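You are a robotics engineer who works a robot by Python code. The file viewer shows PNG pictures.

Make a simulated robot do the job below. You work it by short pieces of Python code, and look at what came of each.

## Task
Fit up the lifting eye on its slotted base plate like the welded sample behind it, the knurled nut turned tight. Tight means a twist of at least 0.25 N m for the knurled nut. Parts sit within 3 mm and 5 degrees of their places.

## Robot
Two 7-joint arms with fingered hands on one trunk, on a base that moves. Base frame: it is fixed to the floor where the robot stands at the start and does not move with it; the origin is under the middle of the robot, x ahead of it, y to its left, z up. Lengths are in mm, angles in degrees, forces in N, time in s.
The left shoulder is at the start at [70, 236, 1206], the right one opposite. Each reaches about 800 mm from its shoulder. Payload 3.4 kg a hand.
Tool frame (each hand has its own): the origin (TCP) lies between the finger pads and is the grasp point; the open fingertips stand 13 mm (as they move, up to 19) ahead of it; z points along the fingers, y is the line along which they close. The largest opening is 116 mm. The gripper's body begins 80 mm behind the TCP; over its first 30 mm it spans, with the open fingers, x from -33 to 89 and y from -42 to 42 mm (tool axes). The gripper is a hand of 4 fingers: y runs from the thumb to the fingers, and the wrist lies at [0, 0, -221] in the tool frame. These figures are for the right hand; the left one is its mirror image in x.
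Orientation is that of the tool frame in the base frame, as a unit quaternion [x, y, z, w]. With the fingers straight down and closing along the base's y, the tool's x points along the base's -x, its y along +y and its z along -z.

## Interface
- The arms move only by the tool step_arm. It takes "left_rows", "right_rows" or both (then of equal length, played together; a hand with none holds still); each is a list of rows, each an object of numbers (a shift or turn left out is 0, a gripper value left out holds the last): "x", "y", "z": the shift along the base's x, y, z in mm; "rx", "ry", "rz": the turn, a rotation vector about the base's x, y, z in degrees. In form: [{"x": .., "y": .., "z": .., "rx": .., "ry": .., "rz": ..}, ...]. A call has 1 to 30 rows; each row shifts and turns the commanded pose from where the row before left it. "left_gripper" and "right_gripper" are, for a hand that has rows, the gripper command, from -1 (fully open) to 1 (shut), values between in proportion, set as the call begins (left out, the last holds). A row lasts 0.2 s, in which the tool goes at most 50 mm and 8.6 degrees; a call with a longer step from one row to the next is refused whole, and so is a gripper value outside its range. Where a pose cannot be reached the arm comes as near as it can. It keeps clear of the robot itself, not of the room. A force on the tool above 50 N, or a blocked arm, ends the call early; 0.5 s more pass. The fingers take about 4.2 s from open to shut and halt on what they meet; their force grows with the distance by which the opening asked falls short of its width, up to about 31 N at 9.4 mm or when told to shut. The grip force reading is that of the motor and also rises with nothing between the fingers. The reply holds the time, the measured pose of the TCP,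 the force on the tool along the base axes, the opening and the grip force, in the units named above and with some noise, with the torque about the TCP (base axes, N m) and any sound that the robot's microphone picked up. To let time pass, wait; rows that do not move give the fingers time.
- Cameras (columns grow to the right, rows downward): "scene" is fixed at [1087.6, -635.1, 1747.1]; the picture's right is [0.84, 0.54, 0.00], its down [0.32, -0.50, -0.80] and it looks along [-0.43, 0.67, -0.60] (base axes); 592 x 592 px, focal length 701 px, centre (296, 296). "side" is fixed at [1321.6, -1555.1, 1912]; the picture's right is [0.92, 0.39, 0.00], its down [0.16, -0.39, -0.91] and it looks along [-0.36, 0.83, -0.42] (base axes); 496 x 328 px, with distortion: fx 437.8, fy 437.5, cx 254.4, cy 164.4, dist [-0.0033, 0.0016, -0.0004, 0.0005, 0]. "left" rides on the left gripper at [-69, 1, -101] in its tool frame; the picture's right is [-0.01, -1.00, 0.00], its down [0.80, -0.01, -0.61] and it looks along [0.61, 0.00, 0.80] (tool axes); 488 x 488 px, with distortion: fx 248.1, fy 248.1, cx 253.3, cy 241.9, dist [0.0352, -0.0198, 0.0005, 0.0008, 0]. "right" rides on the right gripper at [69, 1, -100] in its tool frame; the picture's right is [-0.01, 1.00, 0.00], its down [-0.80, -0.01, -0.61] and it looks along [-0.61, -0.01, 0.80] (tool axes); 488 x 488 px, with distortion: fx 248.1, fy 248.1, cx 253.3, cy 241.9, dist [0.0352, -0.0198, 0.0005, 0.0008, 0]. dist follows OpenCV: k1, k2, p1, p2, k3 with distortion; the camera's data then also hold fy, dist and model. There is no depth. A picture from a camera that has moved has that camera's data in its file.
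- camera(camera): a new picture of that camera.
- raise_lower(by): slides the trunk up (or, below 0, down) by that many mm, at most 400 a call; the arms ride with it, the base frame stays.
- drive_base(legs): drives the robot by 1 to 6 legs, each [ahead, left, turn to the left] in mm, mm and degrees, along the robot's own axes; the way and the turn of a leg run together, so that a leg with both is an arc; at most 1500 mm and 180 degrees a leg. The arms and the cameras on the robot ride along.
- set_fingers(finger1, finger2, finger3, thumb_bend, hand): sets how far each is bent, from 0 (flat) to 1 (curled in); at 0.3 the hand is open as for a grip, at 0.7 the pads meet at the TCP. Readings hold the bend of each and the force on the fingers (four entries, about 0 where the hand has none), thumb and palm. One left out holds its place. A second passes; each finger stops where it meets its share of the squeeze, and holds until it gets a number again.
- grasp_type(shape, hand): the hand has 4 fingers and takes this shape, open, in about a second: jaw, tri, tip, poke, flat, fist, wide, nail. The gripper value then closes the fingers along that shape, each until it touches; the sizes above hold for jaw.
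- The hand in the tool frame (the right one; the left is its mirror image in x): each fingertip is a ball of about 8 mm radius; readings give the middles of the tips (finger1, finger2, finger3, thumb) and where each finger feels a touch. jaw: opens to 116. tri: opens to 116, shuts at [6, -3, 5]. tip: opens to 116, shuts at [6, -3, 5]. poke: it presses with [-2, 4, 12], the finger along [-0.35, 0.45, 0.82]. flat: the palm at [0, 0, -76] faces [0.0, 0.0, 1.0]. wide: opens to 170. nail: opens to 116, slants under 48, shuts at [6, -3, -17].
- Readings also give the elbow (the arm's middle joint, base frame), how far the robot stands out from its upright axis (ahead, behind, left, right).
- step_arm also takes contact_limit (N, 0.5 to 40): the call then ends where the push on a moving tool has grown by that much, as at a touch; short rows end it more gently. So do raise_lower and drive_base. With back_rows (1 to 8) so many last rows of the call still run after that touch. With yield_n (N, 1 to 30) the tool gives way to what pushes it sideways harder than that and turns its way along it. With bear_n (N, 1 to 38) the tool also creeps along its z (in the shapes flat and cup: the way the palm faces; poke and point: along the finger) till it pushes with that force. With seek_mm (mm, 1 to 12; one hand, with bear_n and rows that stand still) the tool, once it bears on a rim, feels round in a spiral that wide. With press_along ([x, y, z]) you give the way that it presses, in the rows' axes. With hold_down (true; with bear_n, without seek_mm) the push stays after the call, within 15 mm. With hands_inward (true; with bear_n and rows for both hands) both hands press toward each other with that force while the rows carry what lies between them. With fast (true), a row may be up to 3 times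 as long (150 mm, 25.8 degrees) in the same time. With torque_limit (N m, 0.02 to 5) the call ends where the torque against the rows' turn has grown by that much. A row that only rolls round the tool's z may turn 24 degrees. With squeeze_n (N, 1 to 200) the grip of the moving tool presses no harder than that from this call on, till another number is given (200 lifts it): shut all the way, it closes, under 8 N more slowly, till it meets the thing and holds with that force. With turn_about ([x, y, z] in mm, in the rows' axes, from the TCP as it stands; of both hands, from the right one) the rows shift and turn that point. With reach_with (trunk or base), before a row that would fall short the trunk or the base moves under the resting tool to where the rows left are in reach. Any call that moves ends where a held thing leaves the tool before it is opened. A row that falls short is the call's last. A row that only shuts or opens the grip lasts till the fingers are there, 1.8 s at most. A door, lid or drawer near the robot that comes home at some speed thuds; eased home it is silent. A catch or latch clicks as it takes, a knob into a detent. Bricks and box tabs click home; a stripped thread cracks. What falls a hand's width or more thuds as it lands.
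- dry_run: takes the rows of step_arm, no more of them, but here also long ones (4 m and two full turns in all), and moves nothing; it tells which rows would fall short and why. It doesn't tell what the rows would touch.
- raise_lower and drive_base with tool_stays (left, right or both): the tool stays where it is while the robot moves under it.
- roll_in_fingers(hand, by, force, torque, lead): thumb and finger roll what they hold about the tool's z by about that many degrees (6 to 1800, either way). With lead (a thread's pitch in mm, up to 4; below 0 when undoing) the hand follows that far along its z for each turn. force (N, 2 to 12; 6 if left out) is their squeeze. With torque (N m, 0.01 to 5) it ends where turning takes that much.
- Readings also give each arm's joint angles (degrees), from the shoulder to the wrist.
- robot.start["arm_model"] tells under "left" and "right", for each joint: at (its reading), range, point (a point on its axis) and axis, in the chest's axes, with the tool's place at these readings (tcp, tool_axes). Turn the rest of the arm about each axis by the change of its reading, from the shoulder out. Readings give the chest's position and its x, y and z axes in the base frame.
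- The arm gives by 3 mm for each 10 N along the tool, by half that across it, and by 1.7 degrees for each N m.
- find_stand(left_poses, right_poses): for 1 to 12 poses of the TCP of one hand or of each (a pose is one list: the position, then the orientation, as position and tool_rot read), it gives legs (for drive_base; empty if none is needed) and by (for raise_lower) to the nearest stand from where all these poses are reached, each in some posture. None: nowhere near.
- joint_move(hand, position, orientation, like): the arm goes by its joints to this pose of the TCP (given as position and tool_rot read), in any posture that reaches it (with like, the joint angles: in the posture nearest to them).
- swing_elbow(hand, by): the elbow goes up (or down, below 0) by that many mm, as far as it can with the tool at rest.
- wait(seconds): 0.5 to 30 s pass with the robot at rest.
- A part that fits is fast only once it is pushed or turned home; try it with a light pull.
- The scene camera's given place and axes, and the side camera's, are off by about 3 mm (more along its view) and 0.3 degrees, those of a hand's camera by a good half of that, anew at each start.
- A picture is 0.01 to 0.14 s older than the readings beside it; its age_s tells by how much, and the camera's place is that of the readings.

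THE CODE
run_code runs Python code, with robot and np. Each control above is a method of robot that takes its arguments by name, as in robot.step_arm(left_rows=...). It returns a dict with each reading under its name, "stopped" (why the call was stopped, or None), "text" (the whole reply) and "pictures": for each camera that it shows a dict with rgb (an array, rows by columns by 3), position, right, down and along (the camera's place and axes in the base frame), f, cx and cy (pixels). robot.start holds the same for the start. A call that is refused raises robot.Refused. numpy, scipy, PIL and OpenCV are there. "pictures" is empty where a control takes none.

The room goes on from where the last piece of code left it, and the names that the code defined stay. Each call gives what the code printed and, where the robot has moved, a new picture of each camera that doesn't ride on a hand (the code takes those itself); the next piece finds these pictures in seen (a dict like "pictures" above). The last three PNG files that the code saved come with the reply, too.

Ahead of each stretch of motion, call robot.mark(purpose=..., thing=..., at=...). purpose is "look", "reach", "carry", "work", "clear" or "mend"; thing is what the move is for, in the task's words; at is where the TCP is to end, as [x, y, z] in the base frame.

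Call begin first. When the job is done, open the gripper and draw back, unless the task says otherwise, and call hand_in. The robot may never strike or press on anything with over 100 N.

Request:
begin()

```text
The code runs in /workdir/runs/start0.
time_s: 0.0
left_position: [376.6, 458.3, 1102.7]
left_tool_rot: [0.0, 1.0, -0.001, -0.002]
left_wrist_force: [-0.6, 0.2, -0.5]
left_ft_torque: [0.0, 0.03, 0.04]
left_gripper_width: 115.7
left_finger_force: 0.0
left_shape: jaw
left_bend: [0.3, 0.3, 0.3, 0.3]
left_finger forces: [0.1, 0.0, 0.1, 0.0, 0.0, 0.0]
left_fingertips: [[-18.8, 66.0, 5.0], [18.6, 65.8, 5.8], [17.7, -65.9, 5.1], [-18.9, -66.1, 5.0]]
left_joint angles: [-2.5, 88.4, 24.8, 106.2, -85.2, 111.8, -73.3]
left_elbow: [96.0, 506.9, 1207.2]
right_position: [347.4, 26.5, 1136.3]
right_tool_rot: [0.0, 1.0, -0.001, 0.0]
right_wrist_force: [-0.2, 0.2, 0.2]
right_ft_torque: [-0.01, 0.01, 0.01]
right_gripper_width: 115.9
right_finger_force: 0.1
right_shape: jaw
right_bend: [0.3, 0.3, 0.3, 0.3]
right_finger forces: [0.0, 0.0, 0.0, 0.0, 0.0, 0.1]
right_fingertips: [[18.6, 66.5, 4.7], [-19.2, 65.8, 4.9], [-18.6, -66.4, 6.0], [19.7, -65.9, 5.1]]
right_joint angles: [91.4, 8.5, -64.0, 102.3, 97.4, -115.2, 5.7]
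right_elbow: [342.4, -253.1, 1222.1]
trunk travel left (down, up): [-713.0, 227.0]
robot x, y, heading: [-0.9, -2.3, 0.0]
stands out: [472.0, 263.0, 569.0, 311.0]
chest position: [1.3, 1.6, 1205.8]
chest axes: [[1.0, 0.0, -0.0022], [0.0, 1.0, -0.0017], [0.0022, 0.0017, 1.0]]
at 0 s; pictures: scene, side
```

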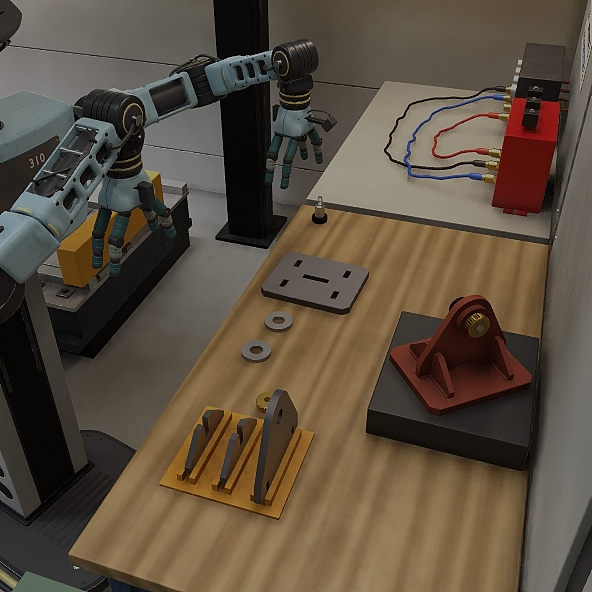

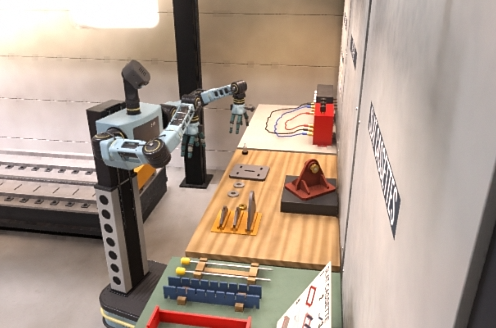

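```python
from PIL import Image
import cv2, json
print(robot.start.keys())
print(robot.start['arm_model'])
for k,v in robot.start['pictures'].items():
    print(k,{a:b for a,b in v.items() if a!='rgb'})
def crop(rgb,box,s,name):
    im=Image.fromarray(rgb).crop(box); im=im.resize((im.width*s,im.height*s),Image.LANCZOS); im.save(name)
sc=robot.start['pictures']['scene']
crop(sc['rgb'],(370,280,550,440),6,'a.png')
crop(sc['rgb'],(150,370,330,530),6,'b.png')
crop(sc['rgb'],(220,185,400,375),6,'c.png')
```

```text
dict_keys(['stopped', 'text', 'time_s', 'left_position', 'left_tool_rot', 'left_wrist_force', 'left_ft_torque', 'left_gripper_width', 'left_finger_force', 'left_shape', 'left_bend', 'left_finger forces', 'left_fingertips', 'left_joint angles', 'left_elbow', 'right_position', 'right_tool_rot', 'right_wrist_force', 'right_ft_torque', 'right_gripper_width', 'right_finger_force', 'right_shape', 'right_bend', 'right_finger forces', 'right_fingertips', 'right_joint angles', 'right_elbow', 'trunk travel left (down, up)', 'robot x, y, heading', 'stands out', 'chest position', 'chest axes', 'pictures', 'arm_model'])
{'left': {'at': [-2.48, 88.37, 24.8, 106.2, -85.19, 111.8, -73.29], 'range': [[-66.0, 170.0], [-23.0, 147.0], [-147.0, 147.0], [2.0, 144.0], [-164.0, 164.0], [-115.0, 115.0], [-172.0, 172.0]], 'point': [[67.3, 167.1, 0.5], [67.3, 234.0, 0.6], [67.2, 316.0, -1.5], [93.5, 507.7, 4.3], [187.1, 509.3, 42.9], [370.3, 454.0, 120.1], [370.5, 454.1, 65.1]], 'axis': [[0.0, -1.0, -0.0017], [0.9992, 0.0001, -0.0411], [0.0012, -0.9996, 0.0266], [0.3818, -0.0242, -0.9239], [-0.8879, 0.2682, -0.3739], [0.2879, 0.9577, 0.0032], [-0.0035, -0.0023, 1.0]], 'slides': [False, False, False, False, False, False, False], 'tcp': [371.1, 454.5, -101.3], 'tool_axes': [[-1.0, 0.0004, -0.0035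], [0.0004, 1.0, 0.0023], [0.0035, 0.0023, -1.0]]}, 'right': {'at': [91.43, 8.49, -64.0, 102.26, 97.39, -115.2, 5.75], 'range': [[-66.0, 170.0], [-23.0, 147.0], [-147.0, 147.0], [2.0, 144.0], [-164.0, 164.0], [-115.0, 115.0], [-172.0, 172.0]], 'point': [[67.3, -171.3, -0.1], [67.3, -238.2, -0.2], [148.4, -250.3, 2.0], [341.2, -253.1, 19.8], [360.7, -164.5, 64.8], [341.7, 21.1, 153.0], [341.9, 21.2, 98.0]], 'axis': [[0.0, -1.0, -0.0017], [0.0272, 0.0017, -0.9996], [0.9887, -0.1477, 0.0266], [-0.0891, -0.4351, 0.896], [-0.092, 0.8993, 0.4275], [0.995, 0.0999, 0.0039], [0.0037, 0.0023, -1.0]], 'slides': [False, False, False, False, False, False, False], 'tcp': [342.5, 21.6, -68.4], 'tool_axes': [[-1.0, 0.0003, -0.0037], [0.0002, 1.0, 0.0023], [0.0037, 0.0023, -1.0]]}}
scene {'position': array([1087.6, -635.1, 1747.1]), 'right': array([0.8416, 0.5401, 0.    ]), 'down': array([ 0.3231, -0.5034, -0.8013]), 'along': array([-0.4328,  0.6744, -0.5982]), 'f': 701.4, 'cx': 296.0, 'cy': 296.0, 'age_s': 0.091}
right {'position': array([ 279.9,   26.3, 1237.3]), 'right': array([ 0.0102,  1.    , -0.0023]), 'down': array([ 0.7956, -0.0067,  0.6058]), 'along': array([ 0.6057, -0.008 , -0.7956]), 'f': 248.1, 'cx': 253.3, 'cy': 241.9, 'fy': 248.1, 'dist': array([ 0.0352, -0.0198,  0.0005,  0.0008,  0.    ]), 'model': 'radial', 'age_s': 0.087}
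left {'position': array([ 443.9,  460.1, 1202.4]), 'right': array([ 0.009, -1.   , -0.   ]), 'down': array([-0.7939, -0.0072,  0.608 ]), 'along': array([-0.608 , -0.0054, -0.794 ]), 'f': 248.1, 'cx': 253.3, 'cy': 241.9, 'fy': 248.1, 'dist': array([ 0.0352, -0.0198,  0.0005,  0.0008,  0.    ]), 'model': 'radial', 'age_s': 0.072}
side {'position': array([ 1321.6, -1555.1,  1912. ]), 'right': array([0.92  , 0.3918, 0.    ]), 'down': array([ 0.1647, -0.3867, -0.9074]), 'along': array([-0.3555,  0.8348, -0.4204]), 'f': 437.8, 'cx': 254.4, 'cy': 164.4, 'fy': 437.5, 'dist': array([-0.0033,  0.0016, -0.0004,  0.0005,  0.    ]), 'model': 'radial', 'age_s': 0.072}
at 0 s; pictures: a.png, b.png, c.png
```

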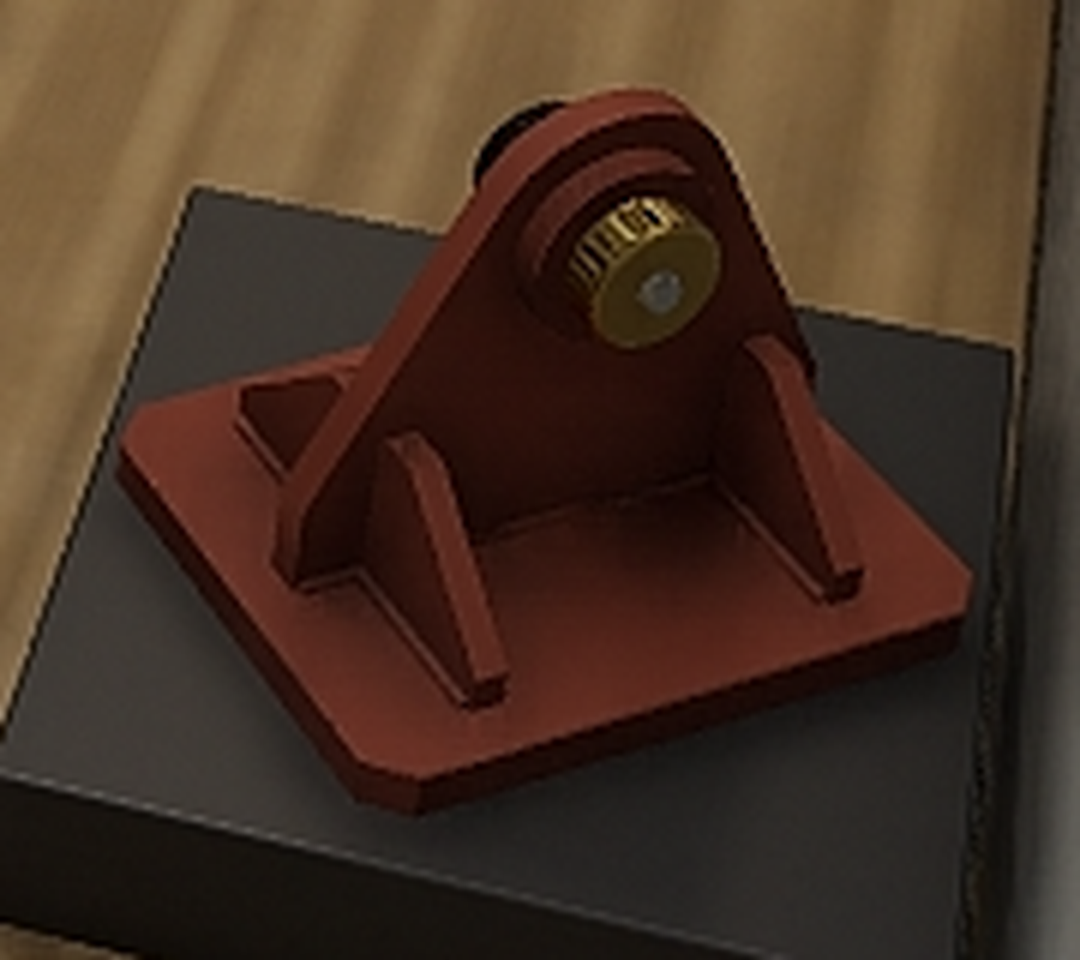

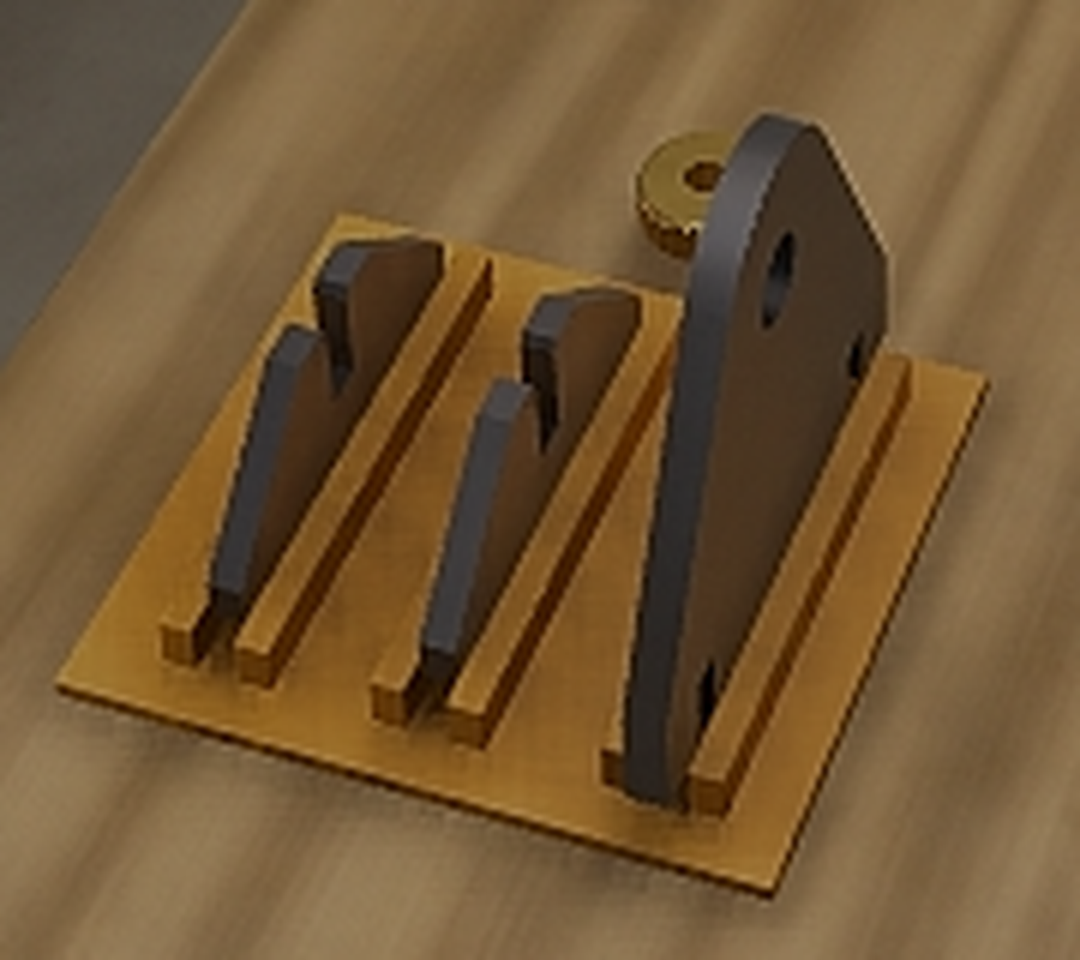

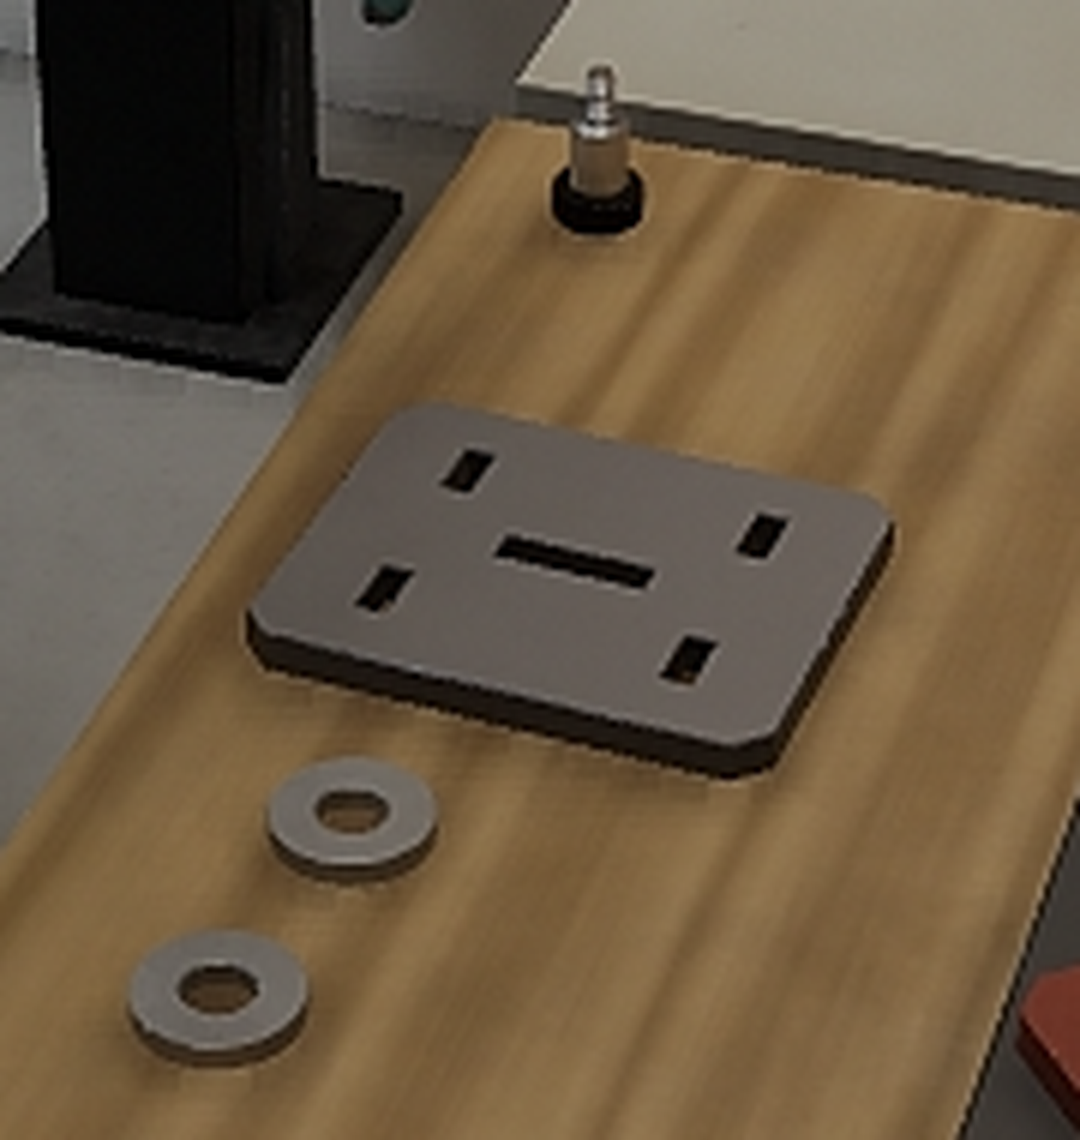

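```python
def snap(cam,n=1):
    ps=[robot.camera(camera=cam)['pictures'][cam] for i in range(n)]
    p=dict(ps[-1]); p['rgb']=np.mean([q['rgb'].astype(float) for q in ps],0).round().astype(np.uint8)
    for k in ('position','right','down','along'): p[k]=np.mean([q[k] for q in ps],0)
    return p
R0=snap('right',6);L0=snap('left',4);S0=snap('scene',8);D0=snap('side',8)
crop(R0['rgb'],(0,0,488,488),2,'a.png')
crop(L0['rgb'],(0,0,488,488),2,'b.png')
crop(D0['rgb'],(190,130,350,250),7,'c.png')
```

```text
at 0 s; pictures: a.png, b.png, c.png
```

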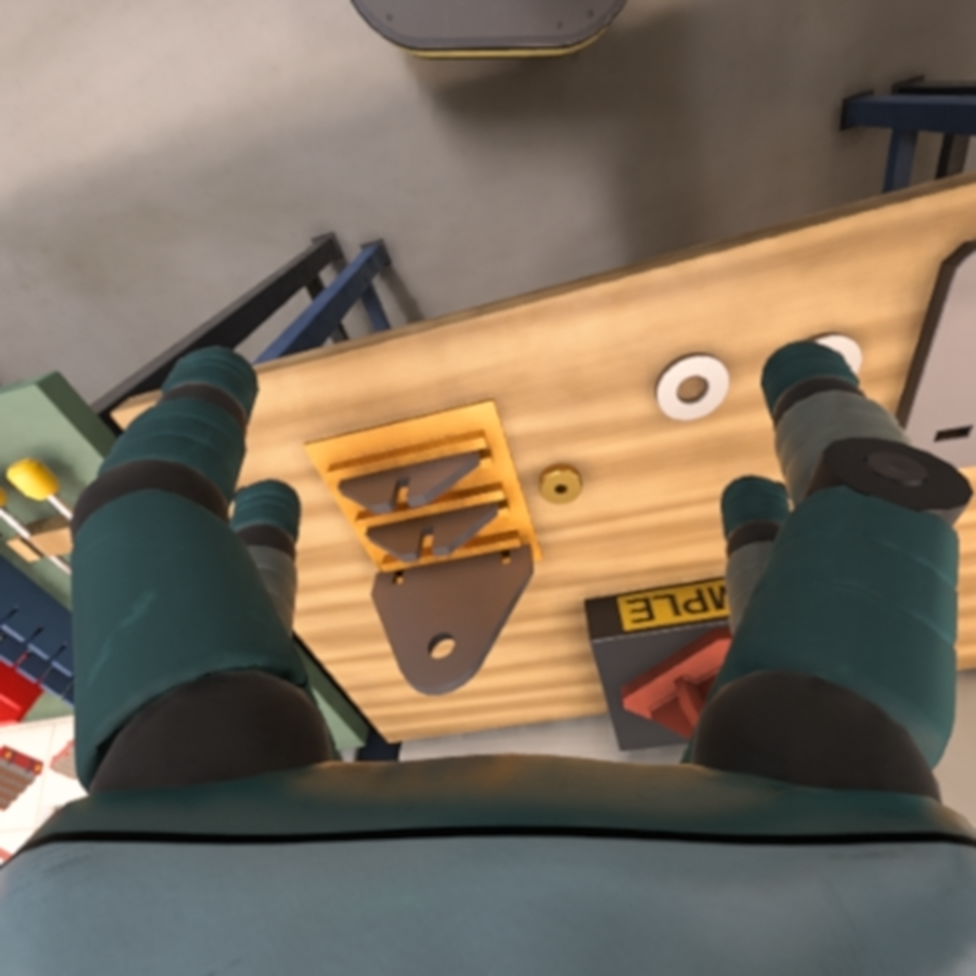

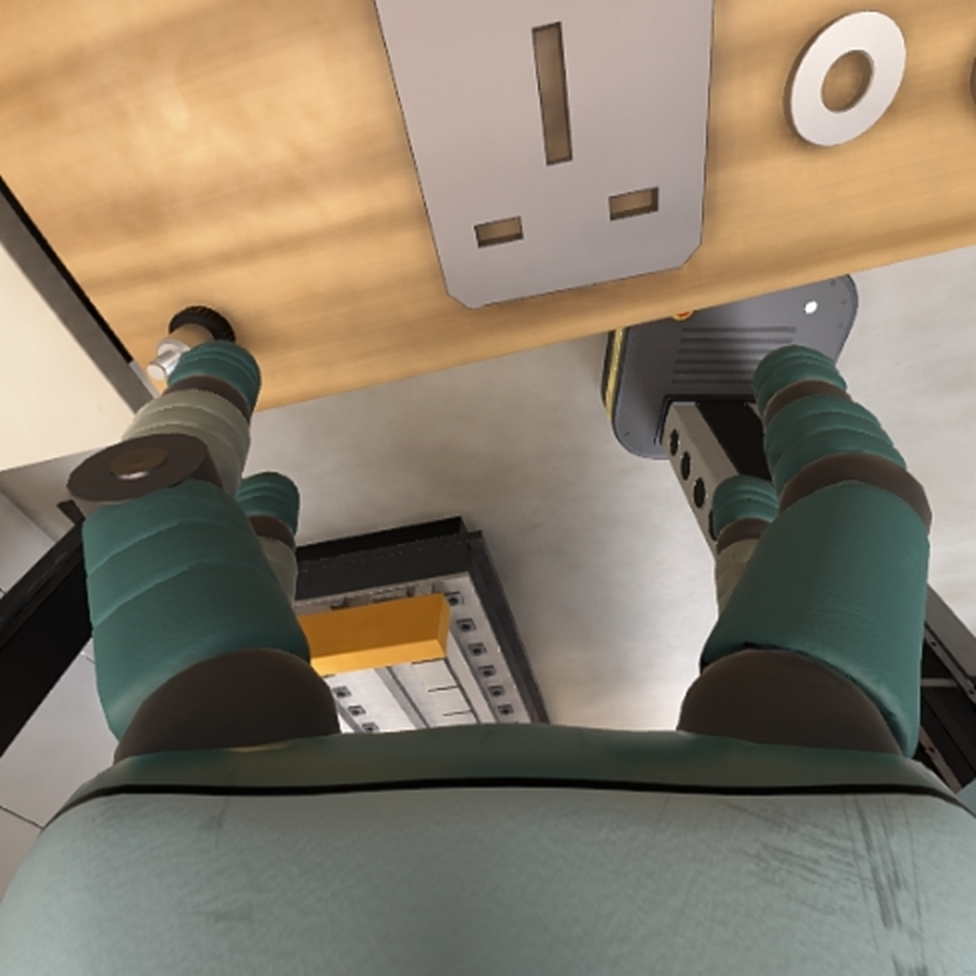

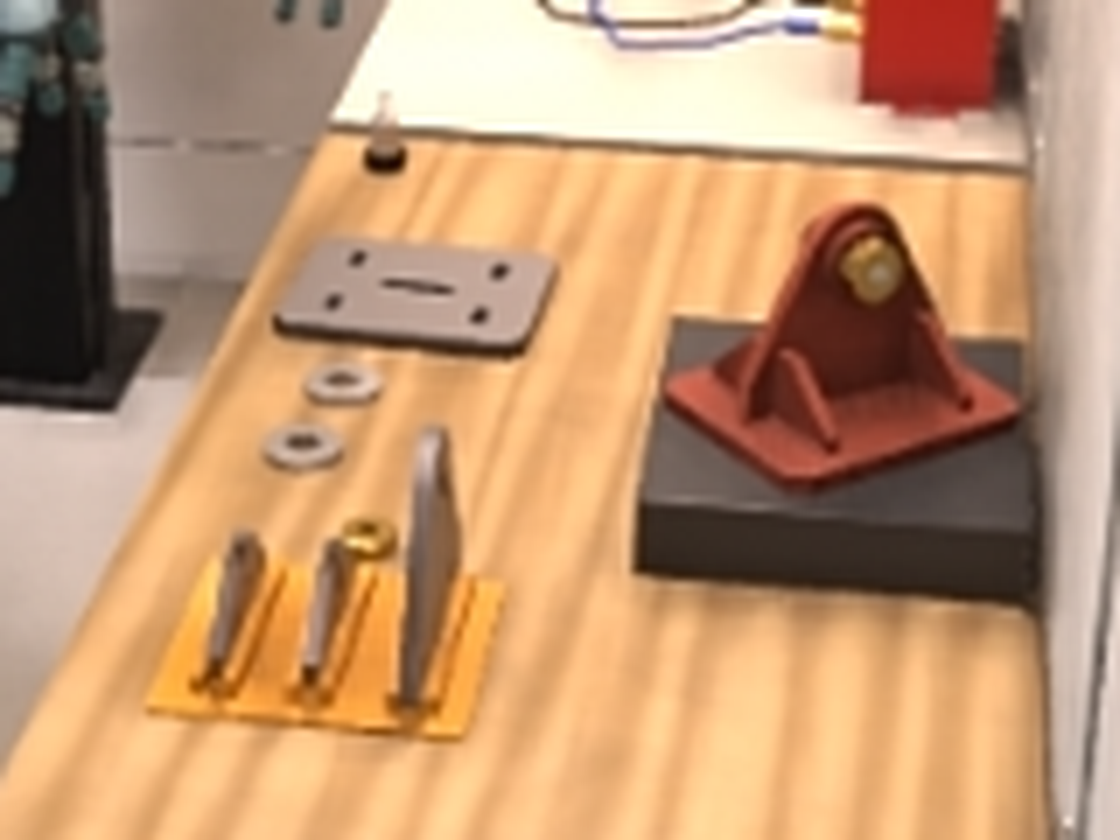

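```python
from scipy.spatial.transform import Rotation as Rot
from scipy.optimize import least_squares
np.set_printoptions(precision=2,suppress=True)
def KD(p):
    return np.array([[p['f'],0,p['cx']],[0,p.get('fy',p['f']),p['cy']],[0,0,1.]]), np.array(p.get('dist',np.zeros(5)),float)
def CR(p):
    M=np.array([p['right'],p['down'],p['along']],float); u,s,vt=np.linalg.svd(M); return u@vt
def proj(p,X):
    X=np.atleast_2d(np.array(X,float)); K,d=KD(p)
    Xc=(X-p['position'])@CR(p).T
    return cv2.projectPoints(Xc,np.zeros(3),np.zeros(3),K,d)[0][:,0]
def ray(p,uv):
    K,d=KD(p); n=cv2.undistortPoints(np.array([[uv]],float),K,d)[0,0]
    v=CR(p).T@np.array([n[0],n[1],1]); return v/np.linalg.norm(v)
def onz(p,uv,z):
    v=ray(p,uv); return p['position']+v*(z-p['position'][2])/v[2]
def onplane(p,uv,P0,n):
    v=ray(p,uv); return p['position']+v*np.dot(P0-p['position'],n)/np.dot(v,n)
def tri(*obs):
    A=np.zeros((3,3));b=np.zeros(3)
    for p,uv in obs:
        v=ray(p,uv);M=np.eye(3)-np.outer(v,v);A+=M;b+=M@p['position']
    X=np.linalg.solve(A,b)
    return X,[float(np.round(np.linalg.norm(np.cross(X-p['position'],ray(p,uv))),2)) for p,uv in obs]
def cp(box,s,uv): return (box[0]+(uv[0]+.5)/s-.5, box[1]+(uv[1]+.5)/s-.5)
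bc=(220,185);bb=(150,370);z0=(0,0)
print('washer1',tri((S0,cp(bc,6,(352,812))),(L0,cp(z0,2,(848,79)))))
print('washer2',tri((S0,cp(bc,6,(219,989))),(R0,cp(z0,2,(693,388)))))
print('slot a',tri((S0,cp(bc,6,(469,470))),(L0,cp(z0,2,(499,232)))))
print('slot b',tri((S0,cp(bc,6,(385,589))),(L0,cp(z0,2,(634,203)))))
print('nut',tri((S0,cp(bb,6,(703,177))),(R0,cp(z0,2,(561,488)))))
print('rack c1',tri((S0,cp(bb,6,(57,684))),(R0,cp(z0,2,(305,445)))))
print('rack c2',tri((S0,cp(bb,6,(340,213))),(R0,cp(z0,2,(494,402)))))
print('rack c3',tri((S0,cp(bb,6,(989,374))),(R0,cp(z0,2,(542,559)))))
print('pin top',tri((S0,cp(bc,6,(600,72))),(L0,cp(z0,2,(157,371)))))
crop(R0['rgb'],(140,190,300,360),6,'a.png')
crop(S0['rgb'],(430,285,510,355),14,'b.png')
crop(S0['rgb'],(300,185,340,235),20,'c.png')
```

```text
washer1 (array([455.62, 279.61, 857.63]), [1.89, 1.89])
washer2 (array([471.23, 180.64, 856.22]), [1.84, 1.84])
slot a (array([382.75, 465.72, 864.69]), [2.63, 2.63])
slot b (array([398.44, 385.52, 864.49]), [2.39, 2.39])
nut (array([569.37,  75.  , 865.  ]), [1.64, 1.64])
rack c1 (array([ 525.68, -159.68,  854.91]), [1.9, 1.9])
rack c2 (array([482.54,  13.31, 855.74]), [1.47, 1.47])
rack c3 (array([675.3 ,  61.49, 855.5 ]), [2.39, 2.39])
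pin top (array([312.08, 675.37, 915.07]), [2.63, 2.63])
at 0 s; pictures: a.png, b.png, c.png
```

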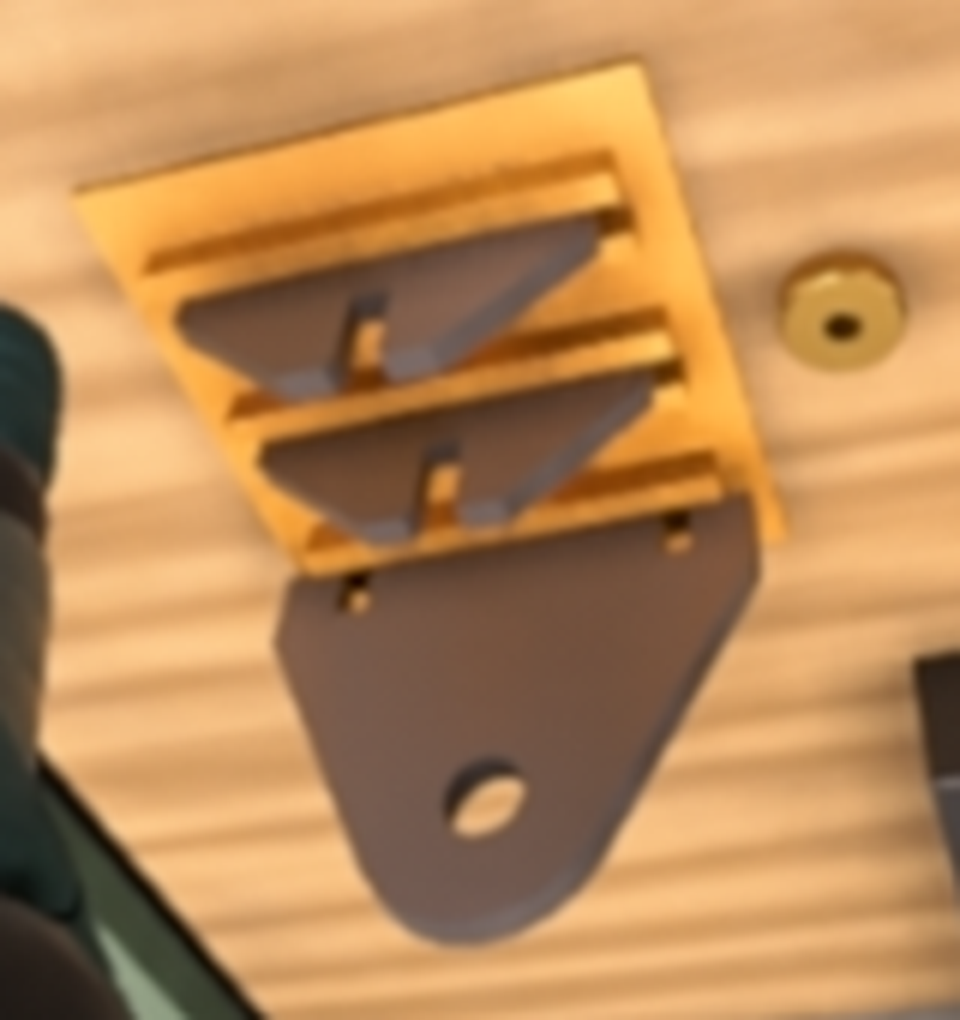

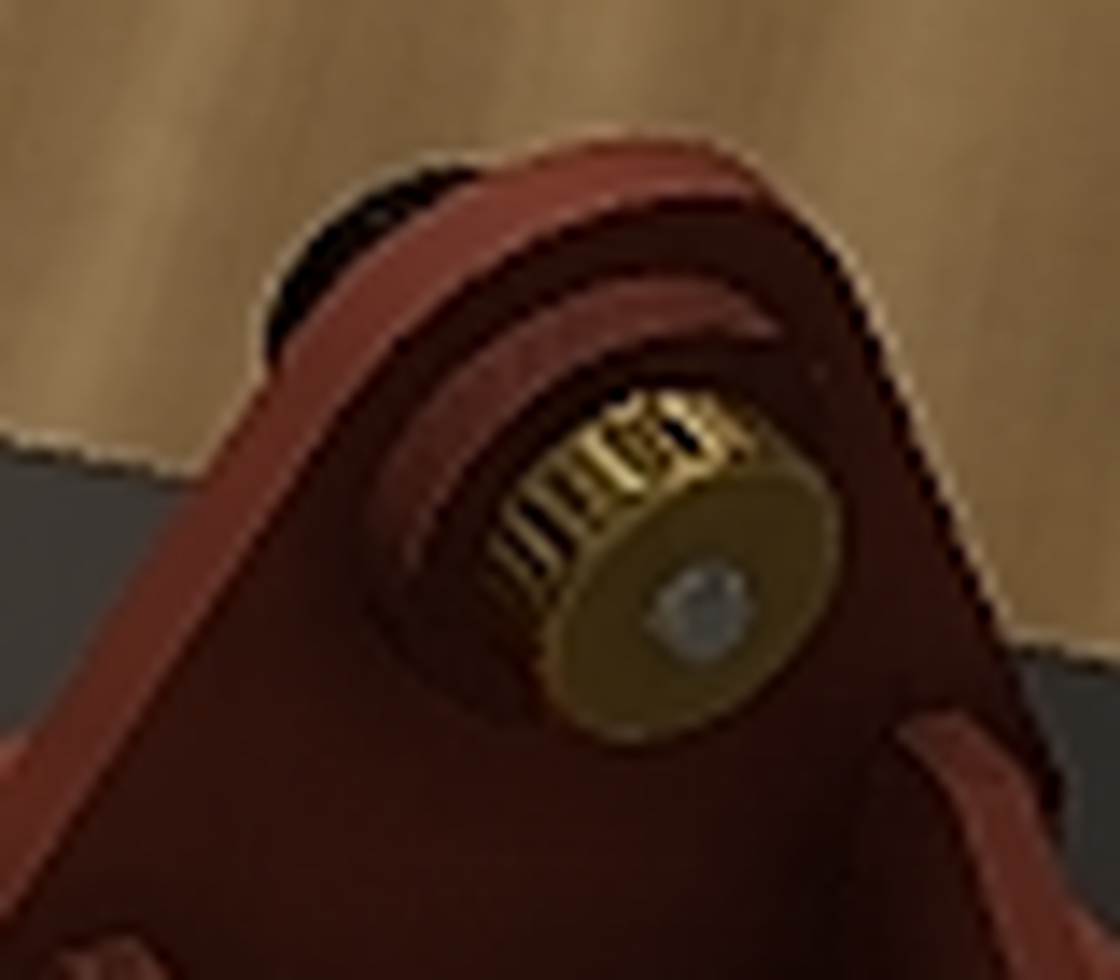

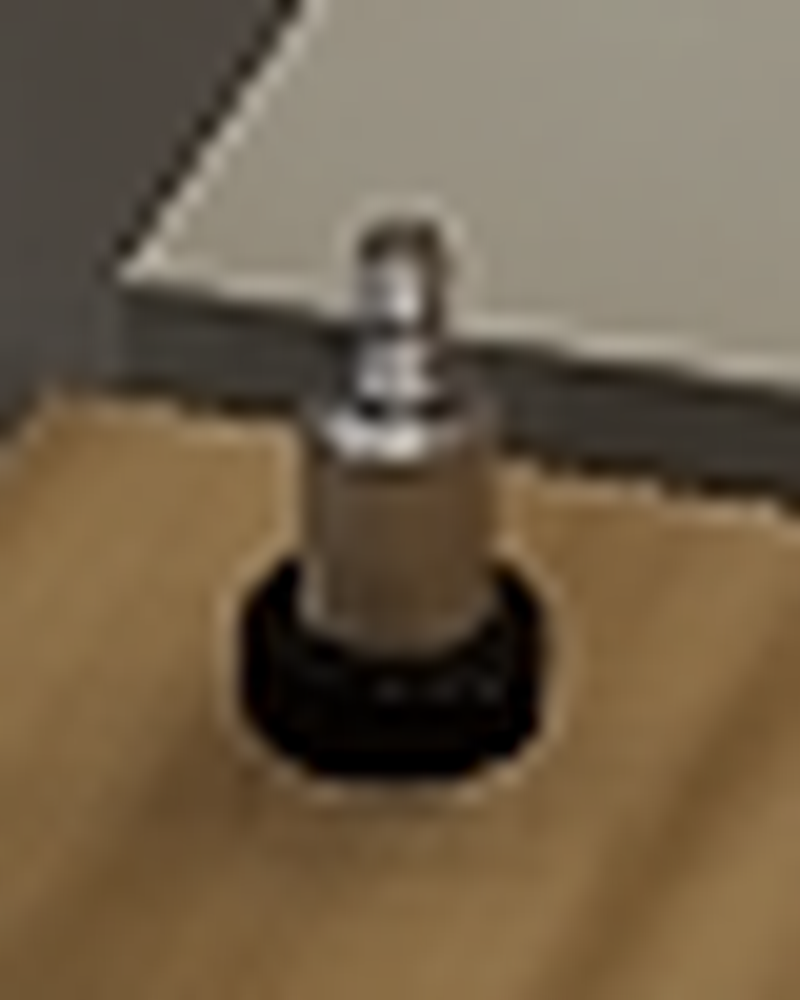

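```python
def rect(p,O,U,V,ur,vr,res,name=None,grid=10):
    us=np.arange(ur[0],ur[1],res);vs=np.arange(vr[1],vr[0],-res)
    uu,vv=np.meshgrid(us,vs)
    X=np.array(O,float)+uu[...,None]*np.array(U,float)+vv[...,None]*np.array(V,float)
    Xc=(X-p['position'])@CR(p).T;K,d=KD(p)
    x=Xc[...,0]/Xc[...,2];y=Xc[...,1]/Xc[...,2];r2=x*x+y*y;k=1+d[0]*r2+d[1]*r2*r2
    xd=x*k+2*d[2]*x*y+d[3]*(r2+2*x*x);yd=y*k+d[2]*(r2+2*y*y)+2*d[3]*x*y
    im=cv2.remap(p['rgb'],(K[0,0]*xd+K[0,2]).astype(np.float32),(K[1,1]*yd+K[1,2]).astype(np.float32),cv2.INTER_CUBIC)
    if grid:
        ov=im.copy()
        for u in np.arange(np.ceil(ur[0]/grid)*grid,ur[1],grid):
            c=int(round((u-ur[0])/res));cv2.line(ov,(c,0),(c,im.shape[0]),(0,255,255),1)
        for v in np.arange(np.ceil(vr[0]/grid)*grid,vr[1],grid):
            c=int(round((vr[1]-v)/res));cv2.line(ov,(0,c),(im.shape[1],c),(0,255,255),1)
        im=cv2.addWeighted(ov,.25,im,.75,0)
        for u in np.arange(np.ceil(ur[0]/grid)*grid,ur[1],grid):
            cv2.putText(im,'%d'%u,(int((u-ur[0])/res)-8,12),0,.38,(255,255,255),1)
        for v in np.arange(np.ceil(vr[0]/grid)*grid,vr[1],grid):
            cv2.putText(im,'%d'%v,(2,int((vr[1]-v)/res)+4),0,.38,(255,255,255),1)
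    if name: Image.fromarray(im).save(name)
    return im
def UV(a):
    a=np.radians(a);return np.array([np.cos(a),np.sin(a),0]),np.array([-np.sin(a),np.cos(a),0])
Z=np.array([0,0,1.])
U,V=UV(11.3)
a=rect(S0,(452,437,863),U,V,(-120,120),(-95,95),.25)
b=rect(L0,(452,437,863),U,V,(-120,120),(-95,95),.25)
Image.fromarray(np.vstack([a,b])).save('a.png')
Ur,Vr=UV(14)
rc=(np.array([525.68,-159.68,0])+np.array([675.3,61.49,0]))/2;print(rc)
print('eye',tri((S0,cp(bb,6,(779,280))),(R0,cp((140,190),6,(485,797)))))
print('g1 slot',tri((S0,cp(bb,6,(300,330))),(R0,cp((140,190),6,(330,382)))))
print('g2 slot',tri((S0,cp(bb,6,(513,385))),(R0,cp((140,190),6,(413,532)))))
print('table edge',onz(S0,(70,553),851),onz(S0,(302,205),851),onz(S0,(549,246),851))
print('base front',onz(R0,(245,28),100),onz(R0,(245,25),250))
```

```text
[600.49 -49.09   0.  ]
eye (array([667.43, -33.47, 970.95]), [4.8, 4.8])
g1 slot (array([544.56, -73.42, 921.01]), [1.46, 1.46])
g2 slot (array([603.37, -57.93, 920.7 ]), [0.98, 0.98])
table edge [ 499.21 -317.67  851.  ] [239.93 714.47 851.  ] [835.42 863.91 851.  ]
base front [218.11  -4.81 100.  ] [219.5   -0.51 250.  ]
at 0 s; pictures: a.png
```

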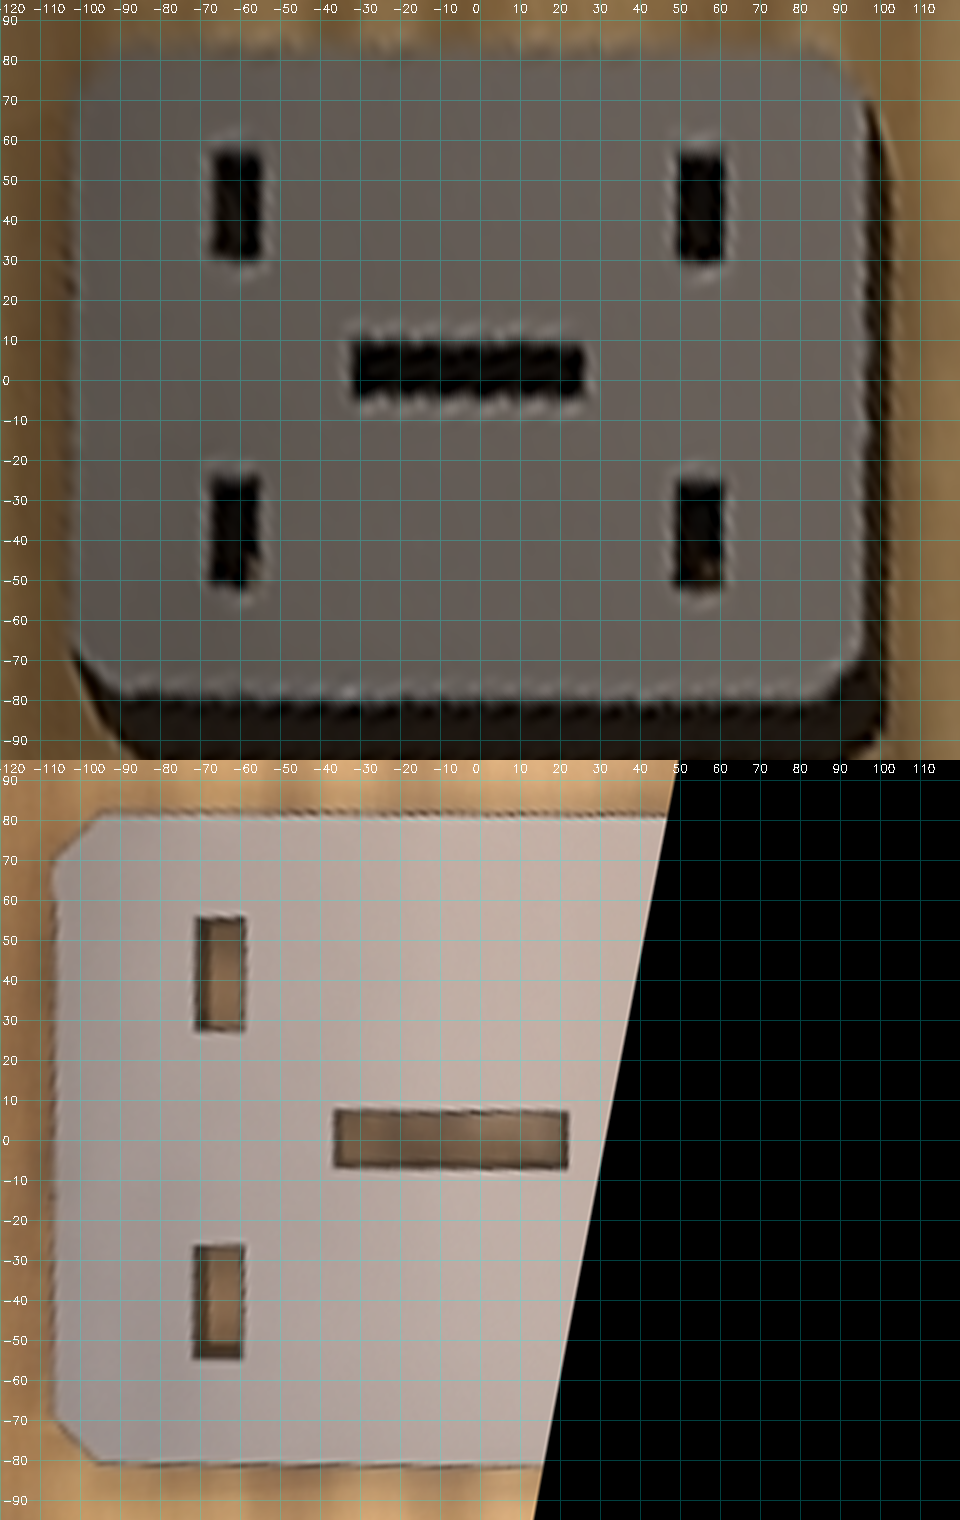

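```python
for uv in [(305,445),(494,402),(542,559)]: print(onz(R0,cp(z0,2,uv),854))
for uv in [(57,684),(340,213),(989,374),(773,889)]: print(onz(S0,cp(bb,6,uv),854))
rcR=(onz(R0,cp(z0,2,(305,445)),854)+onz(R0,cp(z0,2,(542,559)),854))/2;rcR[2]=0
rcS=np.mean([onz(S0,cp(bb,6,uv),854) for uv in [(57,684),(340,213),(989,374),(773,889)]],0);rcS[2]=0
print(rcR,rcS)
a=rect(S0,rcS+66*Ur,Vr,Z,(-110,110),(840,1030),.25)
b=rect(R0,rcR+54*Ur,Vr,Z,(-110,110),(840,1030),.25)
Image.fromarray(np.vstack([a,b])).save('a.png')
ims=[rect(S0,rcS-55*Ur,Vr,Z,(-110,110),(845,935),.25),rect(R0,rcR-65*Ur,Vr,Z,(-110,110),(845,935),.25),rect(S0,rcS+5*Ur,Vr,Z,(-110,110),(845,935),.25),rect(R0,rcR-5*Ur,Vr,Z,(-110,110),(845,935),.25)]
Image.fromarray(np.vstack(ims)).save('b.png')
a=rect(S0,rcS+869*Z,Ur,Vr,(-110,110),(-100,100),.25)
b=rect(R0,rcR+869*Z,Ur,Vr,(-110,110),(-100,100),.25)
Image.fromarray(np.hstack([a,b])).save('c.png')
```

```text
[ 525.04 -161.59  854.  ]
[482.51  12.06 854.  ]
[674.82  59.59 854.  ]
[ 526.28 -157.69  854.  ]
[481.88  16.04 854.  ]
[675.    65.45 854.  ]
[ 718.68 -108.92  854.  ]
[599.93 -51.     0.  ] [600.46 -46.28   0.  ]
at 0 s; pictures: a.png, b.png, c.png
```

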